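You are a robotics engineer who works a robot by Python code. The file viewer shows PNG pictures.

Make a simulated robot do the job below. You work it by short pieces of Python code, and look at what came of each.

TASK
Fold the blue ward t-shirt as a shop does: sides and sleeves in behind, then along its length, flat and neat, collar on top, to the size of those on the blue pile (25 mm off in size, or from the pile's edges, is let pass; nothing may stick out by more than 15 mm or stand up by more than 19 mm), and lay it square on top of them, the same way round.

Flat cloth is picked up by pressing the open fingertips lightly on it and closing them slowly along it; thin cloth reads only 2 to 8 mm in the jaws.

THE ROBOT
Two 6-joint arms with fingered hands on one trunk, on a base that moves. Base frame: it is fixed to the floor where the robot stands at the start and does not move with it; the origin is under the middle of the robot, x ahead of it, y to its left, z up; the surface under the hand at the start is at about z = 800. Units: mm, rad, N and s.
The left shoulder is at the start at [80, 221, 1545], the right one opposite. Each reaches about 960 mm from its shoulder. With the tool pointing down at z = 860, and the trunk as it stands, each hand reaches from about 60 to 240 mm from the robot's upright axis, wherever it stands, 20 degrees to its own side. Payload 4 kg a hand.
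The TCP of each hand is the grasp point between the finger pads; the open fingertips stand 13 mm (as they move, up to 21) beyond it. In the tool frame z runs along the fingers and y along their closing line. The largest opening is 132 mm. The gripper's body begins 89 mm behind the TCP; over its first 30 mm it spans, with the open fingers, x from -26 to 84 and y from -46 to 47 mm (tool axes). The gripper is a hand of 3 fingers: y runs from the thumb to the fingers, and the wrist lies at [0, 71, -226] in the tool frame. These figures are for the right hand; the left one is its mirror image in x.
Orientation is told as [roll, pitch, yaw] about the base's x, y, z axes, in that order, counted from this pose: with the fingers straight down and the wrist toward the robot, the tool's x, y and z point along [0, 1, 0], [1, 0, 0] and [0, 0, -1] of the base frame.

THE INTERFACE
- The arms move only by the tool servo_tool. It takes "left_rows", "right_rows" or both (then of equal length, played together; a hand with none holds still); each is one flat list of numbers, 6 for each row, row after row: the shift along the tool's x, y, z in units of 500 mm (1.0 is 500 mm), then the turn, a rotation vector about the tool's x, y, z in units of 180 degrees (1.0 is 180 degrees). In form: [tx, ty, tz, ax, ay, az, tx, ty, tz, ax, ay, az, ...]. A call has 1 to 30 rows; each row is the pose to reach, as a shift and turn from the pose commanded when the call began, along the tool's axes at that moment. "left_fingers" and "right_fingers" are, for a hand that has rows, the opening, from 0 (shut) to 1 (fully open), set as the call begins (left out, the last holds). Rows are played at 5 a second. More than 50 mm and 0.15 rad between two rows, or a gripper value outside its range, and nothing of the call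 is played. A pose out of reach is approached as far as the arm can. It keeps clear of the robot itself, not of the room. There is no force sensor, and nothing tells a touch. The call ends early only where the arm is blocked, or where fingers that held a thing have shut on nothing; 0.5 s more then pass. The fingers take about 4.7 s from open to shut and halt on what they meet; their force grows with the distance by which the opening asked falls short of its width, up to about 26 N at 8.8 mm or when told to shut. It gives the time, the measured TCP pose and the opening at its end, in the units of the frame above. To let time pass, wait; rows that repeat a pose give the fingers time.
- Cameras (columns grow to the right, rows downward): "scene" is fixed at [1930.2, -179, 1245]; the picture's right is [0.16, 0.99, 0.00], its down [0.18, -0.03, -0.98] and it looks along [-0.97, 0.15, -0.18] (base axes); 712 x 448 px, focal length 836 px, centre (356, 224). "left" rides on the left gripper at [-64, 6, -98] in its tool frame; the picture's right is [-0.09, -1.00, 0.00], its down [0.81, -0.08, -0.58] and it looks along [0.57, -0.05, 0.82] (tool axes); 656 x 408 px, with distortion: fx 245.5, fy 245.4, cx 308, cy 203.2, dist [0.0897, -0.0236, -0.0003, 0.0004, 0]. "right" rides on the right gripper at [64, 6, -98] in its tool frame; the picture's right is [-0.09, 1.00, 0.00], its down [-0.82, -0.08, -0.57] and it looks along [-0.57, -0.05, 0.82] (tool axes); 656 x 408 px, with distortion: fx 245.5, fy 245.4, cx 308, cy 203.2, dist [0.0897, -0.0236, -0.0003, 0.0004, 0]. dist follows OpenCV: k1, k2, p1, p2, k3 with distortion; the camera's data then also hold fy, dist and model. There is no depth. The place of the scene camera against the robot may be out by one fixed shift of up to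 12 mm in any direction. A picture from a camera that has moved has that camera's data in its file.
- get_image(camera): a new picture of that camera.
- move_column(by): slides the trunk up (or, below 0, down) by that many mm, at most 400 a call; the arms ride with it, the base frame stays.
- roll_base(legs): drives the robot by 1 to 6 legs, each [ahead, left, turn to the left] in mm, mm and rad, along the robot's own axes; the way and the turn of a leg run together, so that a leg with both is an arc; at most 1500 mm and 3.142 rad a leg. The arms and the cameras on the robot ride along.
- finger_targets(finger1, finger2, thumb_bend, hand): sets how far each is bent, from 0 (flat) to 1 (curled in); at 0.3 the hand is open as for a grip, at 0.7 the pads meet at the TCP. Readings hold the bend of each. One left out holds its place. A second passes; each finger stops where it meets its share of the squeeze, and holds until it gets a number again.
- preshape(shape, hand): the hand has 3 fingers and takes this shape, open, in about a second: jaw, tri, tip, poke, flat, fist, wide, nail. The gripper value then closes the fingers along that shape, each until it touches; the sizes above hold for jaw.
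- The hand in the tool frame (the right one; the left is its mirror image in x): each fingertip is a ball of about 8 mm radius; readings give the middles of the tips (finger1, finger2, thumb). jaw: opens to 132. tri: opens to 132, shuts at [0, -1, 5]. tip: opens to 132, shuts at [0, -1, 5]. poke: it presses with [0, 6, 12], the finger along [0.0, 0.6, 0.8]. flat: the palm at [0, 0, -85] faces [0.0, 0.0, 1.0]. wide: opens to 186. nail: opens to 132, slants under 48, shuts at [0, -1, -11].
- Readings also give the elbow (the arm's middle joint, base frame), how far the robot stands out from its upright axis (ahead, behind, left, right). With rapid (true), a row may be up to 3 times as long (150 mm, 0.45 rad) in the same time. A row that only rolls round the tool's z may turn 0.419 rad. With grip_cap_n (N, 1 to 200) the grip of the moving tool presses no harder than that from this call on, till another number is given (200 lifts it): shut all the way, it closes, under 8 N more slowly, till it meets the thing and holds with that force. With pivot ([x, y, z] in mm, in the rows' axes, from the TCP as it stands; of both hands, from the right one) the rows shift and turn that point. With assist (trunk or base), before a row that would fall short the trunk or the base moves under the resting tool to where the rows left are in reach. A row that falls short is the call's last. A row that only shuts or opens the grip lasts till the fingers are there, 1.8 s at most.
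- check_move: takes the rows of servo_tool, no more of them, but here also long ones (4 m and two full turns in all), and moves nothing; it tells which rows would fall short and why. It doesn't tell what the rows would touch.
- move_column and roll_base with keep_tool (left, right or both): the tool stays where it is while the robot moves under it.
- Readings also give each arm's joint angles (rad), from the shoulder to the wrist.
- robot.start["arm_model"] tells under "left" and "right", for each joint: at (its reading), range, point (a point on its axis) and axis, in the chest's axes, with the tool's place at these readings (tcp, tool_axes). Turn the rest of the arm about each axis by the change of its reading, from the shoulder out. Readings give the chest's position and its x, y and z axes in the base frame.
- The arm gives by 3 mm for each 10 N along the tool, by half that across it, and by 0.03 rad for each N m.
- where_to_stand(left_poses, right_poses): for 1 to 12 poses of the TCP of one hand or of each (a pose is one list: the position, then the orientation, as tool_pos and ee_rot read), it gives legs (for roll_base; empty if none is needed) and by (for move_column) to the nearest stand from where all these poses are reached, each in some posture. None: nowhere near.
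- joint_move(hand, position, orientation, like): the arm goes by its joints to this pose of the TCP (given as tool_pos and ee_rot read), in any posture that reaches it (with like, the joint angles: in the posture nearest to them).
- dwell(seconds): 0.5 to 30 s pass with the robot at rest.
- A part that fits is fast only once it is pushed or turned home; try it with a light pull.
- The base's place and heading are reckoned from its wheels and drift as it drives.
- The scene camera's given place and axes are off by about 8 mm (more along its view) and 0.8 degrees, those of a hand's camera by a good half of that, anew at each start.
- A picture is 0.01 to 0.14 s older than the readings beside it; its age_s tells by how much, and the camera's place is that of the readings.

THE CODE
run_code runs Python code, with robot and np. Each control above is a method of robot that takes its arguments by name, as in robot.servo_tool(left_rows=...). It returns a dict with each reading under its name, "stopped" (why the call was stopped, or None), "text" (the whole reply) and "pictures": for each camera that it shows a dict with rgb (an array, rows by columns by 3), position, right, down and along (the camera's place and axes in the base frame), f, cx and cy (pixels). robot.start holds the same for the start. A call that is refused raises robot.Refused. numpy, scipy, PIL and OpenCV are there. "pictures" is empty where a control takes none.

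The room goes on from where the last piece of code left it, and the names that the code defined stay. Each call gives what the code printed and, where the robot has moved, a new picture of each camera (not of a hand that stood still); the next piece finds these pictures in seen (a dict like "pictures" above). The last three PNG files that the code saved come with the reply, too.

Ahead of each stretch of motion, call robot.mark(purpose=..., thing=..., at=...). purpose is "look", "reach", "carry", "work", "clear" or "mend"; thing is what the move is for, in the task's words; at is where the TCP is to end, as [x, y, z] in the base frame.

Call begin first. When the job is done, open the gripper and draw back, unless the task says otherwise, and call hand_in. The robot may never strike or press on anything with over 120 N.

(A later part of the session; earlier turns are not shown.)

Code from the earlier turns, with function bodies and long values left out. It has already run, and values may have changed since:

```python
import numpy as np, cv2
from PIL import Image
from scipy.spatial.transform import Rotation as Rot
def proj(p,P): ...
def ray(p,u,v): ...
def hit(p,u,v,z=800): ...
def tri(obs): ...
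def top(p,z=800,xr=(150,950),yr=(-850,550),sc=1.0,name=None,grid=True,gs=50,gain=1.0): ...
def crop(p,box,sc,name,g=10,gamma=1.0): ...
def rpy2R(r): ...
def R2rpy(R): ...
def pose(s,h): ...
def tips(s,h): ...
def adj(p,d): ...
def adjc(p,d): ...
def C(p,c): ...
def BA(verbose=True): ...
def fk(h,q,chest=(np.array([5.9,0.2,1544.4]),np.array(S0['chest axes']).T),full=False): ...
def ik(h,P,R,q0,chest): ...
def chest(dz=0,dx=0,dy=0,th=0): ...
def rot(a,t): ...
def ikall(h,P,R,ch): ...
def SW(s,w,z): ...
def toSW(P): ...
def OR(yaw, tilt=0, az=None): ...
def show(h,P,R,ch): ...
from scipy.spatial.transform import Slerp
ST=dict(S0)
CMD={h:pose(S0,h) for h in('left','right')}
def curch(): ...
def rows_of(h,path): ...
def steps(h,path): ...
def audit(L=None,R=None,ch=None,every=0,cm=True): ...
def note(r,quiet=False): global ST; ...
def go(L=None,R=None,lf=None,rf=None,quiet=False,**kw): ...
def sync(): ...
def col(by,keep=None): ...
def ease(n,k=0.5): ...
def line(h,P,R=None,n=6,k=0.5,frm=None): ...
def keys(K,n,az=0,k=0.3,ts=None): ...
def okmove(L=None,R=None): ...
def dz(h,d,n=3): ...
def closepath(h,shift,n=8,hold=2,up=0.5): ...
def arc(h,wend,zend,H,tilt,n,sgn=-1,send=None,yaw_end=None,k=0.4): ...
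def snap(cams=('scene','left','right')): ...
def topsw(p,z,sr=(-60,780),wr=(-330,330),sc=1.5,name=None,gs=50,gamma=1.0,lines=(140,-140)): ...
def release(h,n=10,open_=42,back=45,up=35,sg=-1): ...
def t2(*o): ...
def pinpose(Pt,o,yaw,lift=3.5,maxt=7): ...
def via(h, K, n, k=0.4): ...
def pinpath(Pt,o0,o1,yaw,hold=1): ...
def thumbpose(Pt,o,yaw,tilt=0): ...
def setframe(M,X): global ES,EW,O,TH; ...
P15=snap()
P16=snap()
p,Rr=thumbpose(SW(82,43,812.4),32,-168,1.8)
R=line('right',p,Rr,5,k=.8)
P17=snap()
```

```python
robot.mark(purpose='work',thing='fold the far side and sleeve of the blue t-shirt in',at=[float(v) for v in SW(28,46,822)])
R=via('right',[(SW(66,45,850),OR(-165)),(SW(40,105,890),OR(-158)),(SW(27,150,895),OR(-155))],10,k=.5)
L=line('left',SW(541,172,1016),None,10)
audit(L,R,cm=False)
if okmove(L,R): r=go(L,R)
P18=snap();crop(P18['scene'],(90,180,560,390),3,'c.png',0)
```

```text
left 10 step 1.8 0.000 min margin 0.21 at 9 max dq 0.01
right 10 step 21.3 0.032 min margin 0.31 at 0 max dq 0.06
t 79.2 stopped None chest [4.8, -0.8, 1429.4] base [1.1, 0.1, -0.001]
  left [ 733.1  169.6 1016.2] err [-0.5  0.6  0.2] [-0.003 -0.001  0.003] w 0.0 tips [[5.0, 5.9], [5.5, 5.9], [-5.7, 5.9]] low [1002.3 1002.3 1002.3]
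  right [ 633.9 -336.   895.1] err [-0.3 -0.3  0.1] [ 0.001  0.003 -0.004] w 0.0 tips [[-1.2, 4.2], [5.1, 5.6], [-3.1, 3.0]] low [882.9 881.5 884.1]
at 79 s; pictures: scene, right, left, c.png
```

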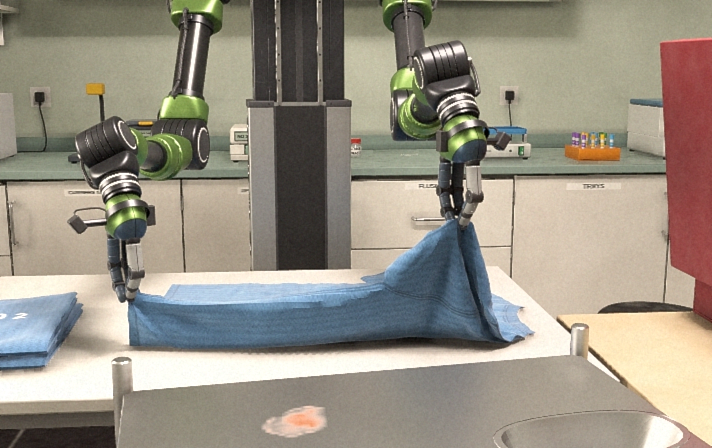

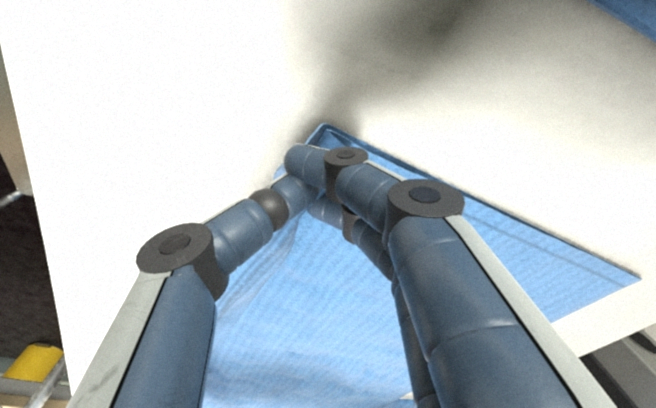

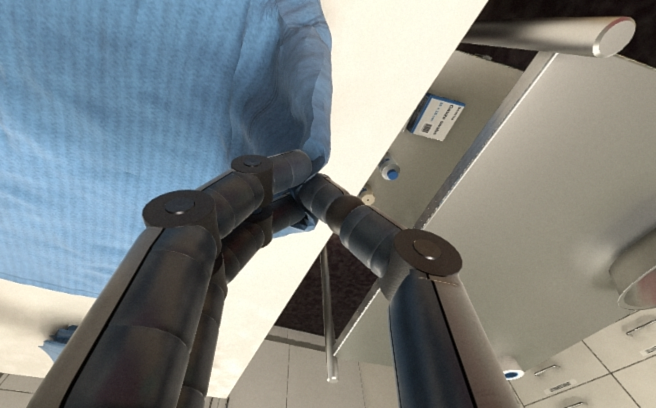

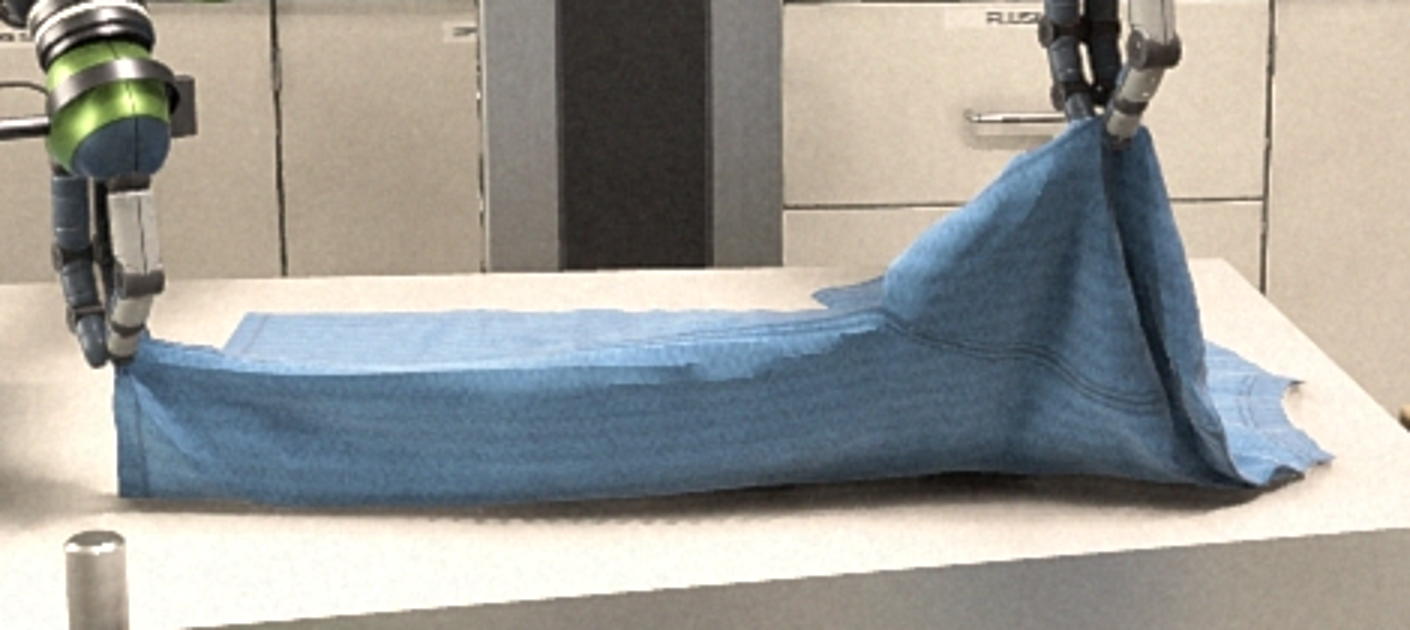

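```python
def arc2(h,wc,zc,wend,zend,send,Rend,n,k=.5):
    p,R=CMD[h];s0,w0=toSW(p)
    a0=np.arctan2(p[2]-zc,w0-wc);r0=np.hypot(p[2]-zc,w0-wc)
    a1=np.arctan2(zend-zc,wend-wc);r1=np.hypot(zend-zc,wend-wc)
    sl=Slerp([0,1],Rot.from_matrix([R,Rend]));out=[]
    for t in ease(n,k):
        a=a0+(a1-a0)*t;rr=r0+(r1-r0)*t
        out.append((SW(s0+(send-s0)*t,wc+rr*np.cos(a),zc+rr*np.sin(a)),sl(min(t,1)).as_matrix()))
    return out
L=arc2('left',139,812,-60,828,539,OR(-178,25,-8),20);R=arc2('right',139,812,52,826,28,OR(-150,25,0),20)
audit(L,R,cm=False)
if okmove(L,R): r=go(L,R)
P19=snap();crop(P19['scene'],(90,220,560,390),3,'c.png',0)
topsw(C(P19['scene'],'scene'),803,name='a.png',wr=(-420,260))
topsw(C(P19['right'],'right'),808,sr=(-40,600),wr=(-100,220),sc=2,name='b.png',gs=20)
```

```text
left 20 step 20.9 0.030 min margin -0.02 at 19 max dq 0.09
right 20 step 8.3 0.028 min margin 0.62 at 0 max dq 0.05
t 84.5 stopped None chest [1.7, -0.3, 1429.4] base [1.1, 0.1, -0.001]
  left [502.9 201.9 828.6] err [-1.  -0.2  0.6] [-0.005  0.007  0.003] w 0.0 tips [[5.0, 5.9], [5.5, 5.9], [-5.7, 5.9]] low [812.2 814.  817.6]
  right [ 536.5 -319.7  827.2] err [-1.   0.3  1.2] [-0.002  0.001  0.   ] w 0.0 tips [[-1.2, 4.2], [5.1, 5.6], [-3.2, 2.9]] low [818.6 809.8 817.8]
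at 87 s; pictures: scene, right, left, c.png, a.png, b.png
```

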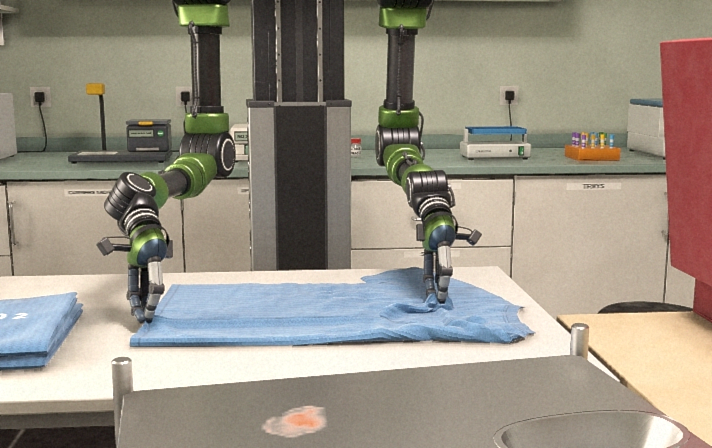

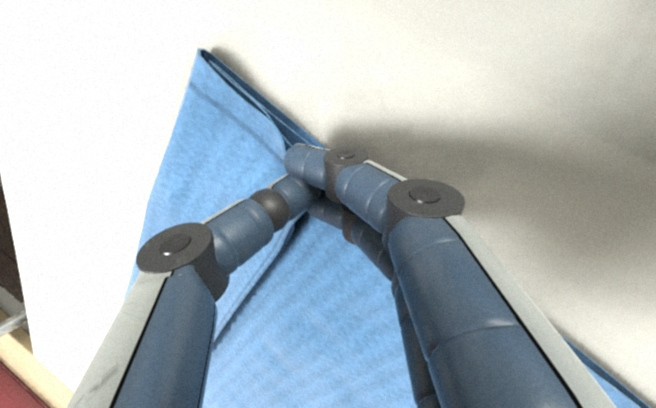

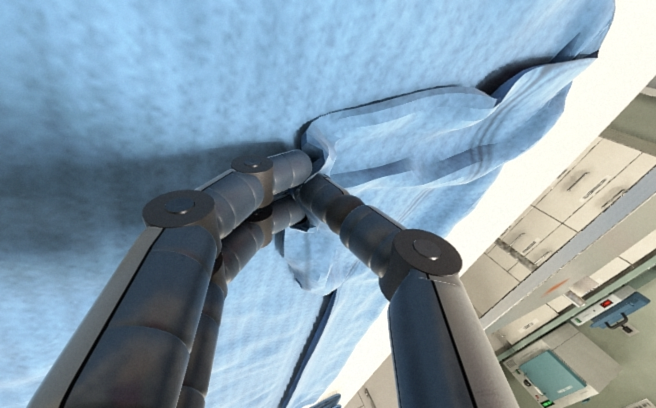

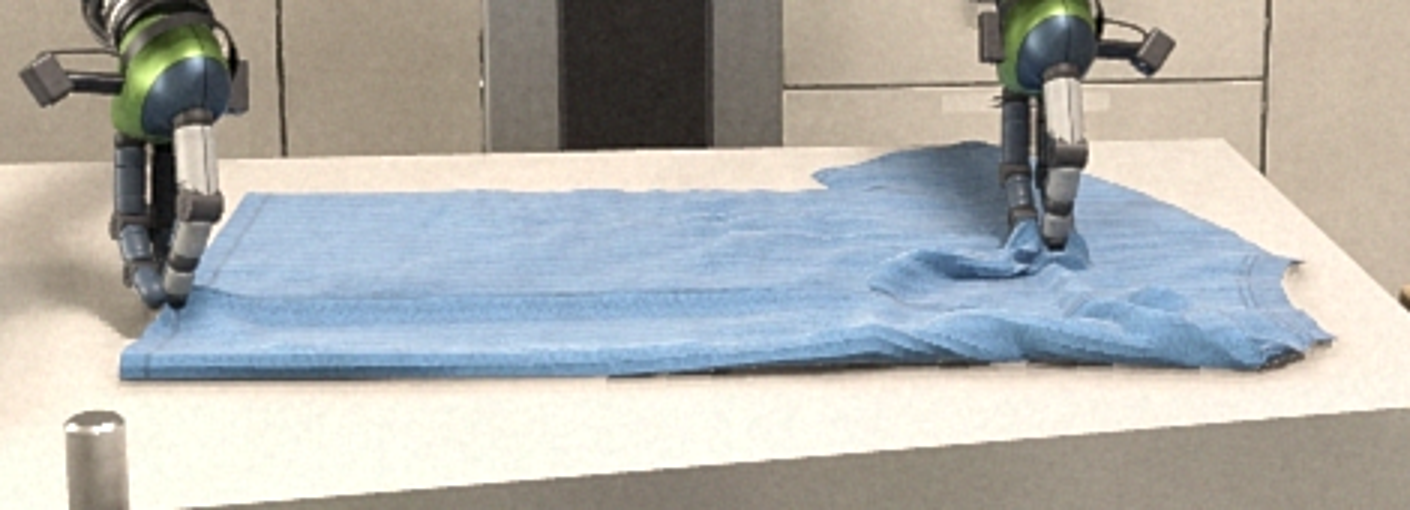

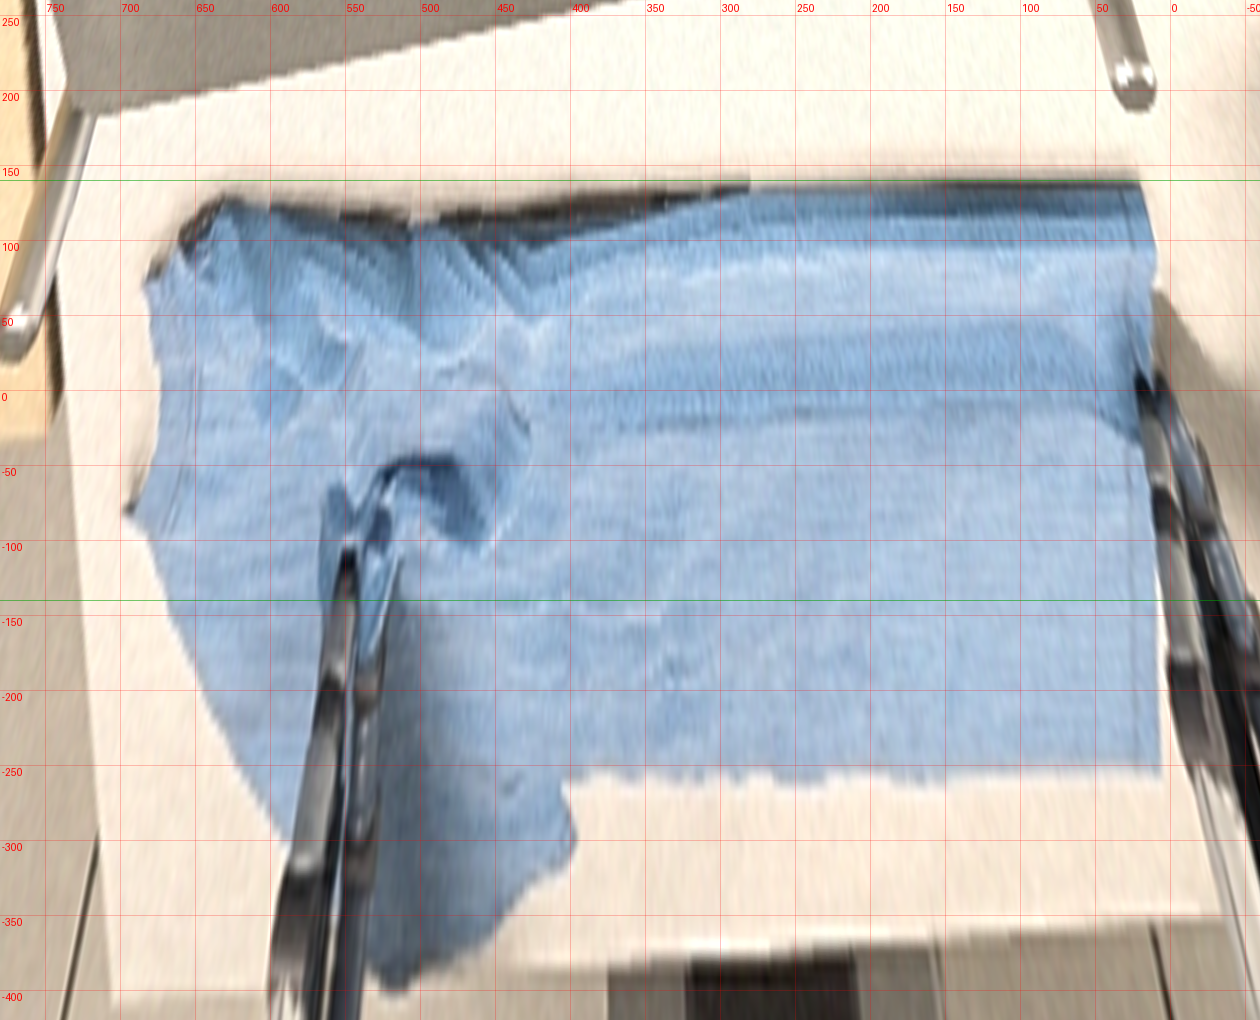

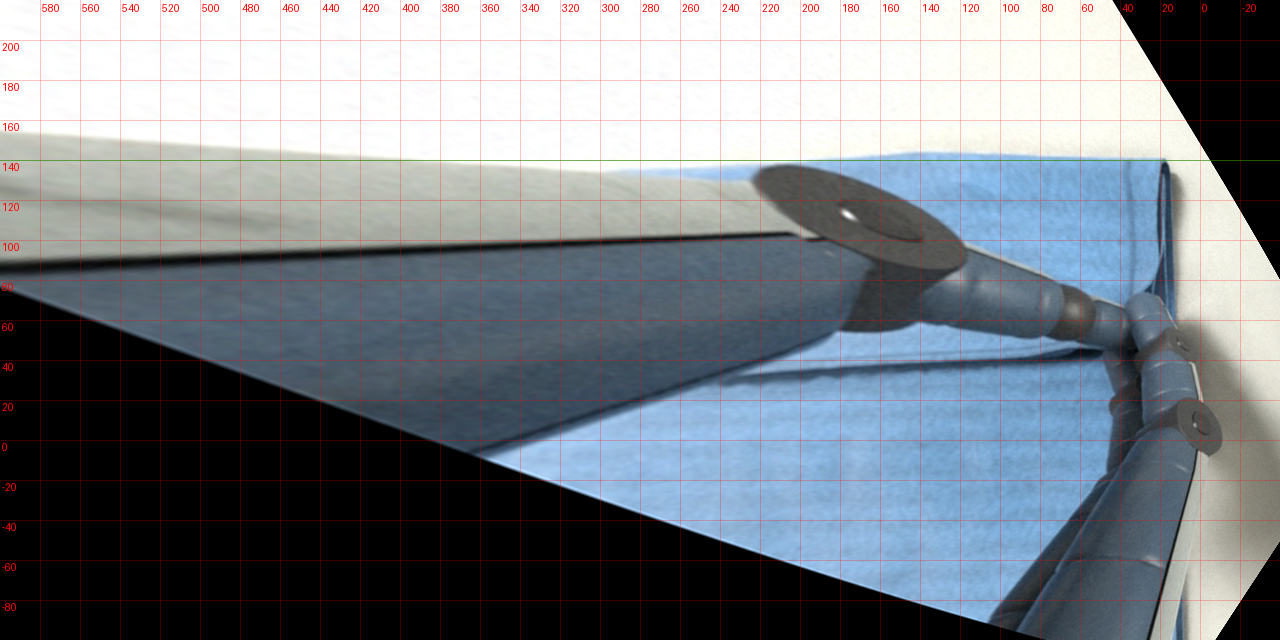

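```python
L=release('left',n=7,open_=30,back=22,up=40);R=release('right',n=7,open_=30,back=22,up=40)
sv=dict(CMD);CMD['left']=L[-1];CMD['right']=R[-1]
L2=via('left',[(SW(570,-50,920),OR(-168,12,-8)),(SW(640,50,960),OR(-160))],11,k=.5)
R2=via('right',[(SW(30,0,920),OR(-155,12,0)),(SW(35,-70,960),OR(-165))],11,k=.5)
CMD.update(sv)
audit(L+L2,R+R2,cm=False)
if okmove(L+L2,R+R2):
    robot.mark(purpose='clear',thing='far side of the blue t-shirt',at=[float(v) for v in L2[-1][0]])
    r=go(L,R,lf=34,rf=34)
    r=go(L2,R2,lf=100)
P20=snap();crop(P20['scene'],(290,255,560,355),5,'c.png',0,gamma=1.3)
Image.fromarray(P20['left']['rgb']).resize((1312,816),Image.BICUBIC).save('a.png')
topsw(C(P20['left'],'left'),808,sr=(330,740),wr=(-160,200),sc=3,name='b.png',gs=20,gamma=1.3)
```

```text
left 18 step 21.8 0.084 min margin -0.05 at 6 max dq 0.14
right 18 step 15.6 0.061 min margin 0.30 at 17 max dq 0.09
t 91.5 stopped None chest [1.8, -0.3, 1429.4] base [1.1, 0.1, -0.001]
  left [490.  204.3 872.1] err [-0.3 -1.5  0.4] [-0.005 -0.     0.005] w 34.8 tips [[25.2, 4.5], [24.3, 4.6], [-25.7, 3.8]] low [848.6 850.8 871.4]
  right [ 522.1 -311.6  870.3] err [-0.7  0.5  1. ] [-0.002  0.002  0.   ] w 34.8 tips [[25.2, 4.7], [24.1, 5.3], [-26.1, 4.2]] low [851.4 846.2 868. ]
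t 94.3 stopped None chest [2.8, -0.0, 1429.4] base [1.1, 0.1, -0.001]
  left [627.  285.5 960.9] err [-0.9  0.2  0.9] [-0.    -0.    -0.001] w 100.6 tips [[58.7, 5.6], [58.4, 4.8], [-57.9, 3.6]] low [947.3 948.1 949.3]
  right [ 417.4 -293.7  961.1] err [-0.6  0.9  1.1] [ 0.002 -0.001 -0.   ] w 34.8 tips [[25.2, 4.7], [24.1, 5.3], [-26.1, 4.2]] low [948.3 947.8 949. ]
at 94 s; pictures: scene, right, left, c.png, a.png, b.png
```

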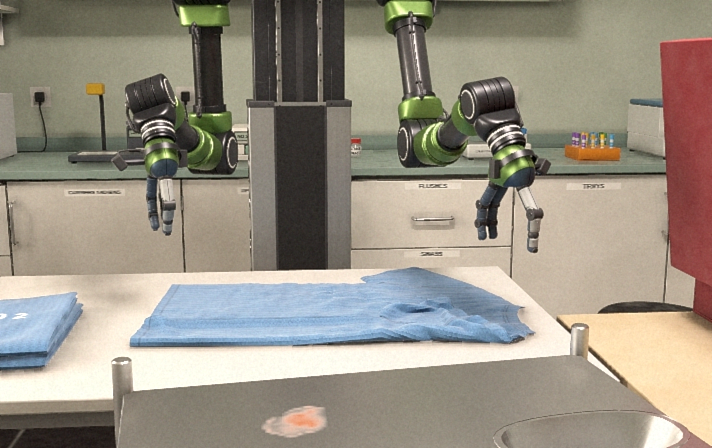

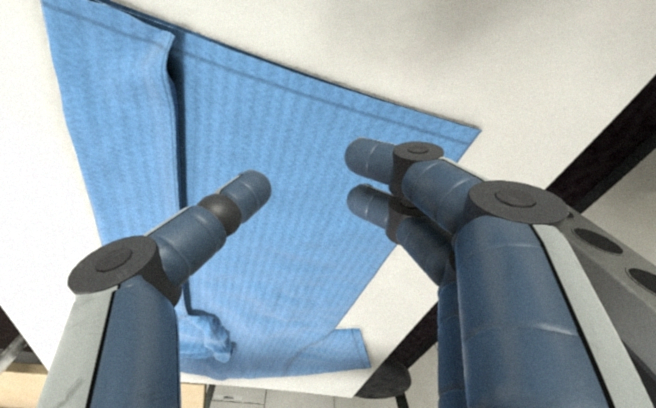

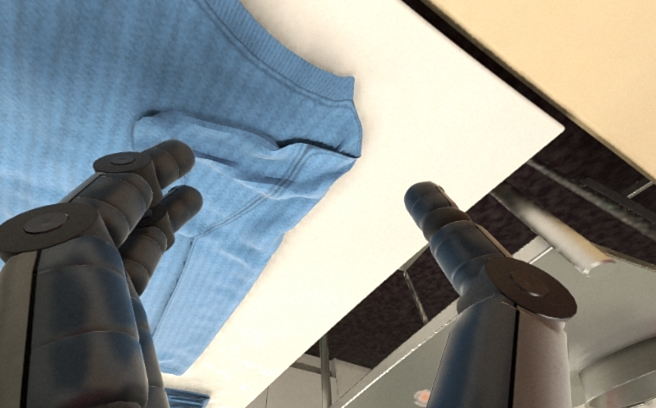

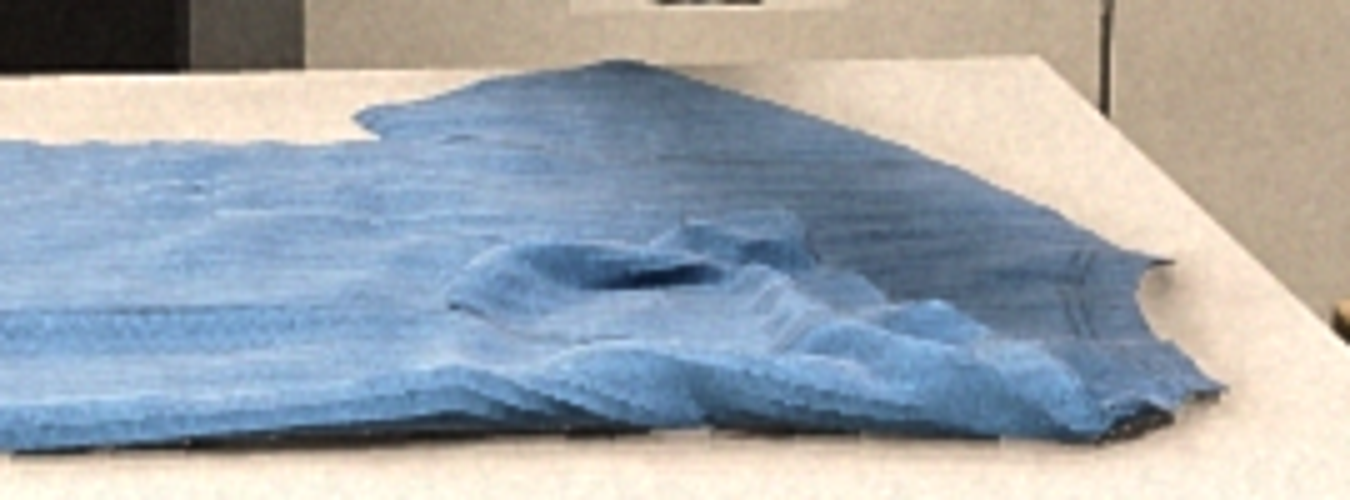

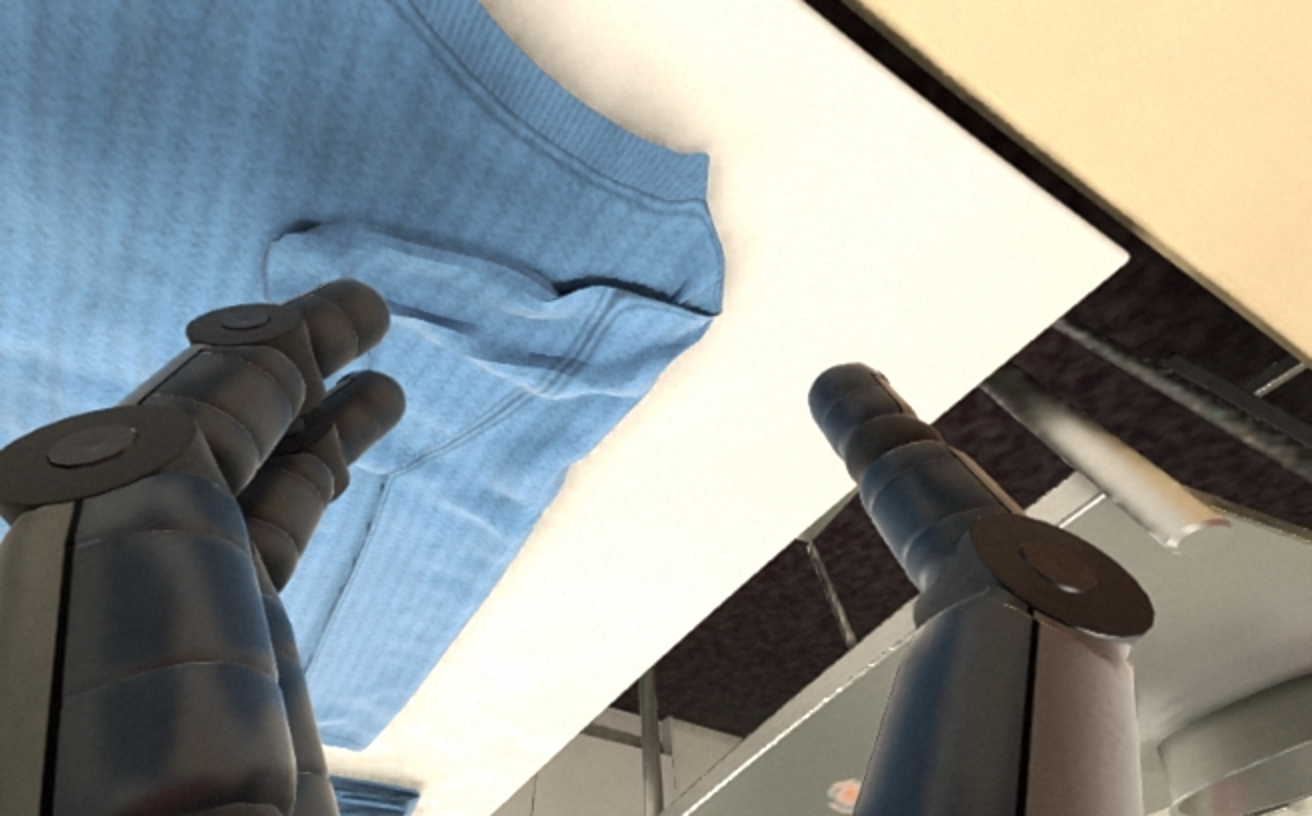

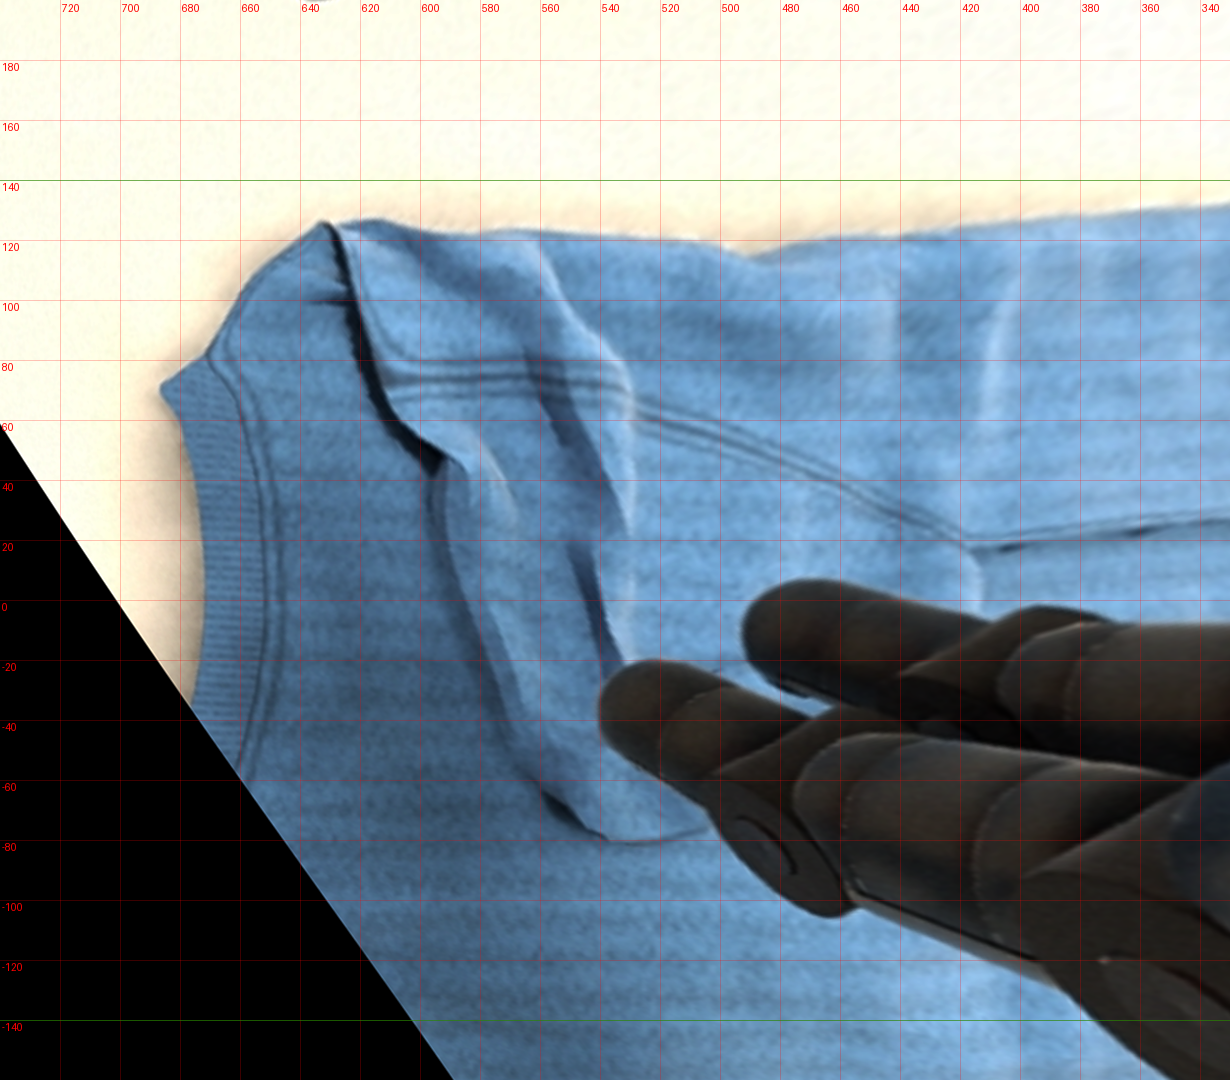

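```python
robot.mark(purpose='mend',thing='draw the far shoulder of the blue t-shirt smooth',at=[float(v) for v in SW(645,117,817)])
Rs=OR(-150)
L=via('left',[(SW(612,98,880),OR(-153)),(SW(607,104,817.2),Rs)],16,k=.9)
if okmove(L):
    r=go(L,lf=14)
    print(ST['left_bend'])
```

```text
t 97.8 stopped None chest [2.9, -0.2, 1429.5] base [1.1, 0.1, -0.001]
  left [675.9 244.6 819.2] err [-0.4  0.   2. ] [-0.003  0.001  0.003] w 14.6 tips [[15.0, 5.1], [15.3, 4.5], [-16.0, 3.9]] low [806.1 806.8 807.3]
  right [ 417.  -293.6  961.2] err [-1.   1.   1.2] [ 0.002 -0.001 -0.   ] w 34.8 tips [[25.2, 4.7], [24.1, 5.3], [-26.1, 4.2]] low [948.4 947.9 949.1]
[0.66, 0.66, 0.65]
at 98 s; pictures: scene, left
```

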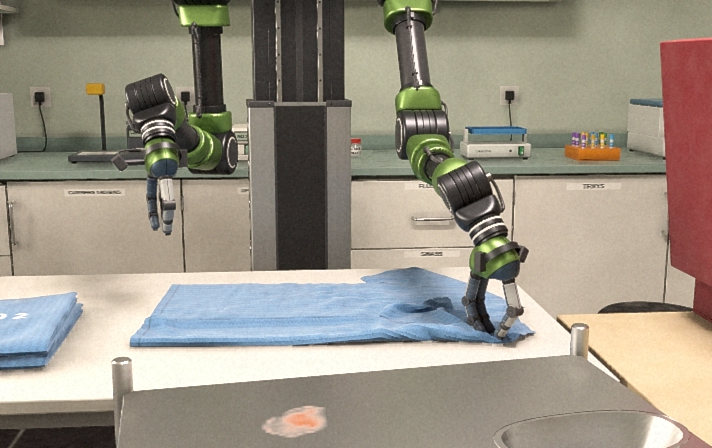

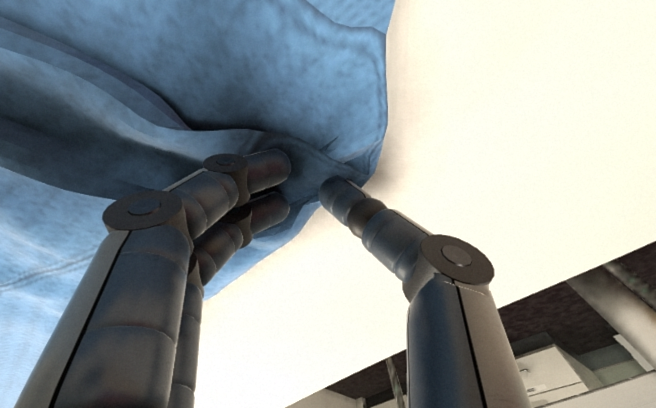

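```python
L=line('left',SW(648,118,816.8),None,9,k=.5)
if okmove(L): r=go(L)
P21=snap();crop(P21['scene'],(290,255,560,355),5,'c.png',0,gamma=1.3)
topsw(C(P21['scene'],'scene'),803,name='a.png',wr=(-420,260))
```

```text
t 100.2 stopped None chest [2.6, -0.4, 1429.4] base [1.1, 0.1, -0.001]
  left [695.5 282.6 818.4] err [-0.8 -0.4  1.6] [-0.004  0.002  0.003] w 15.5 tips [[15.0, 5.1], [14.7, 3.1], [-16.0, 3.9]] low [805.3 807.4 806.4]
  right [ 416.9 -293.8  961.1] err [-1.1  0.8  1.1] [ 0.002 -0.001 -0.   ] w 34.8 tips [[25.2, 4.7], [24.1, 5.3], [-26.1, 4.2]] low [948.3 947.8 949. ]
at 100 s; pictures: scene, left, c.png, a.png
```

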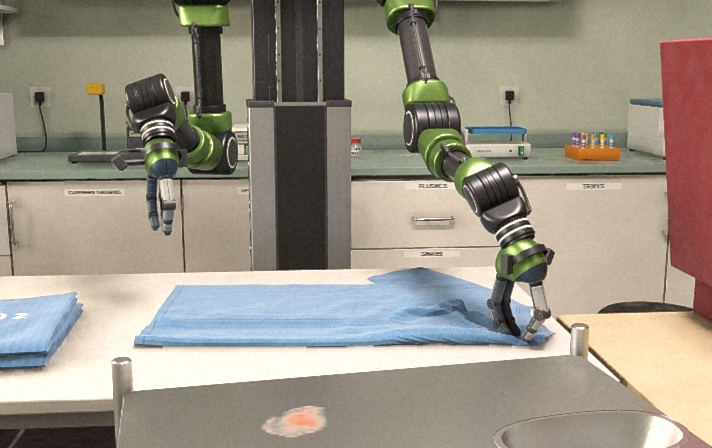

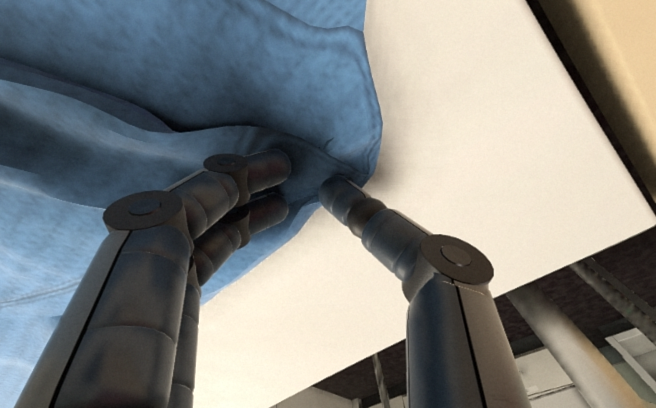

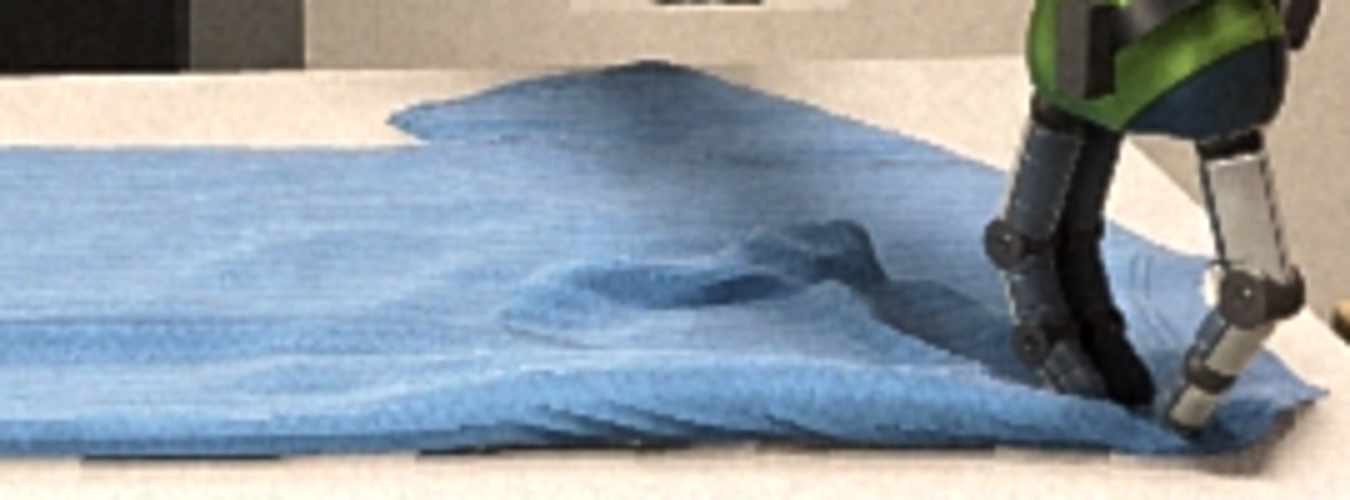

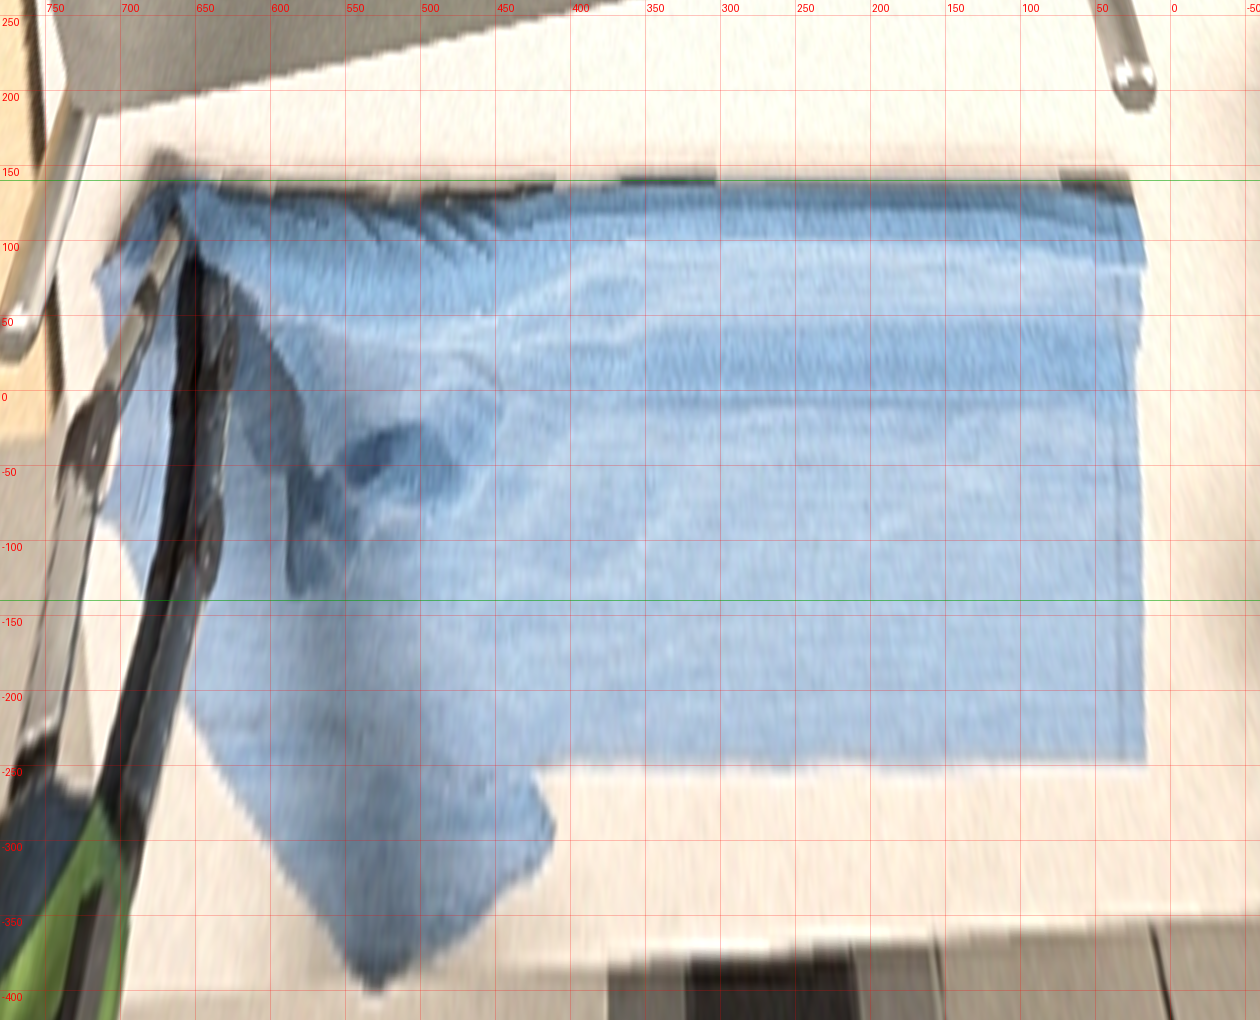

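```python
L=via('left',[(SW(648,115,850),OR(-151)),(SW(600,30,905),OR(-163)),(SW(565,-20,910),OR(-170))],12,k=.6)
if okmove(L):
    robot.mark(purpose='clear',thing='far shoulder of the blue t-shirt',at=[float(v) for v in L[-1][0]])
    r=go(L,lf=120)
P22=snap();crop(P22['scene'],(350,265,560,355),6,'c.png',10,gamma=1.3)
Image.fromarray(P22['left']['rgb']).resize((1312,816),Image.BICUBIC).save('a.png')
topsw(C(P22['left'],'left'),810,sr=(380,700),wr=(-130,170),sc=3.5,name='b.png',gs=20,gamma=1.3)
```

```text
t 103.2 stopped None chest [2.2, -0.2, 1429.4] base [1.1, 0.1, -0.001]
  left [546.4 221.6 910.9] err [-1.  -0.1  0.9] [ 0.002 -0.002  0.007] w 121.2 tips [[67.9, 6.2], [67.2, 4.9], [-69.5, 4.0]] low [896.6 897.8 899. ]
  right [ 417.  -293.6  961.1] err [-1.   1.   1.1] [ 0.002 -0.001 -0.   ] w 34.8 tips [[25.2, 4.7], [24.1, 5.3], [-26.1, 4.2]] low [948.3 947.8 949. ]
at 103 s; pictures: scene, left, c.png, a.png, b.png
```

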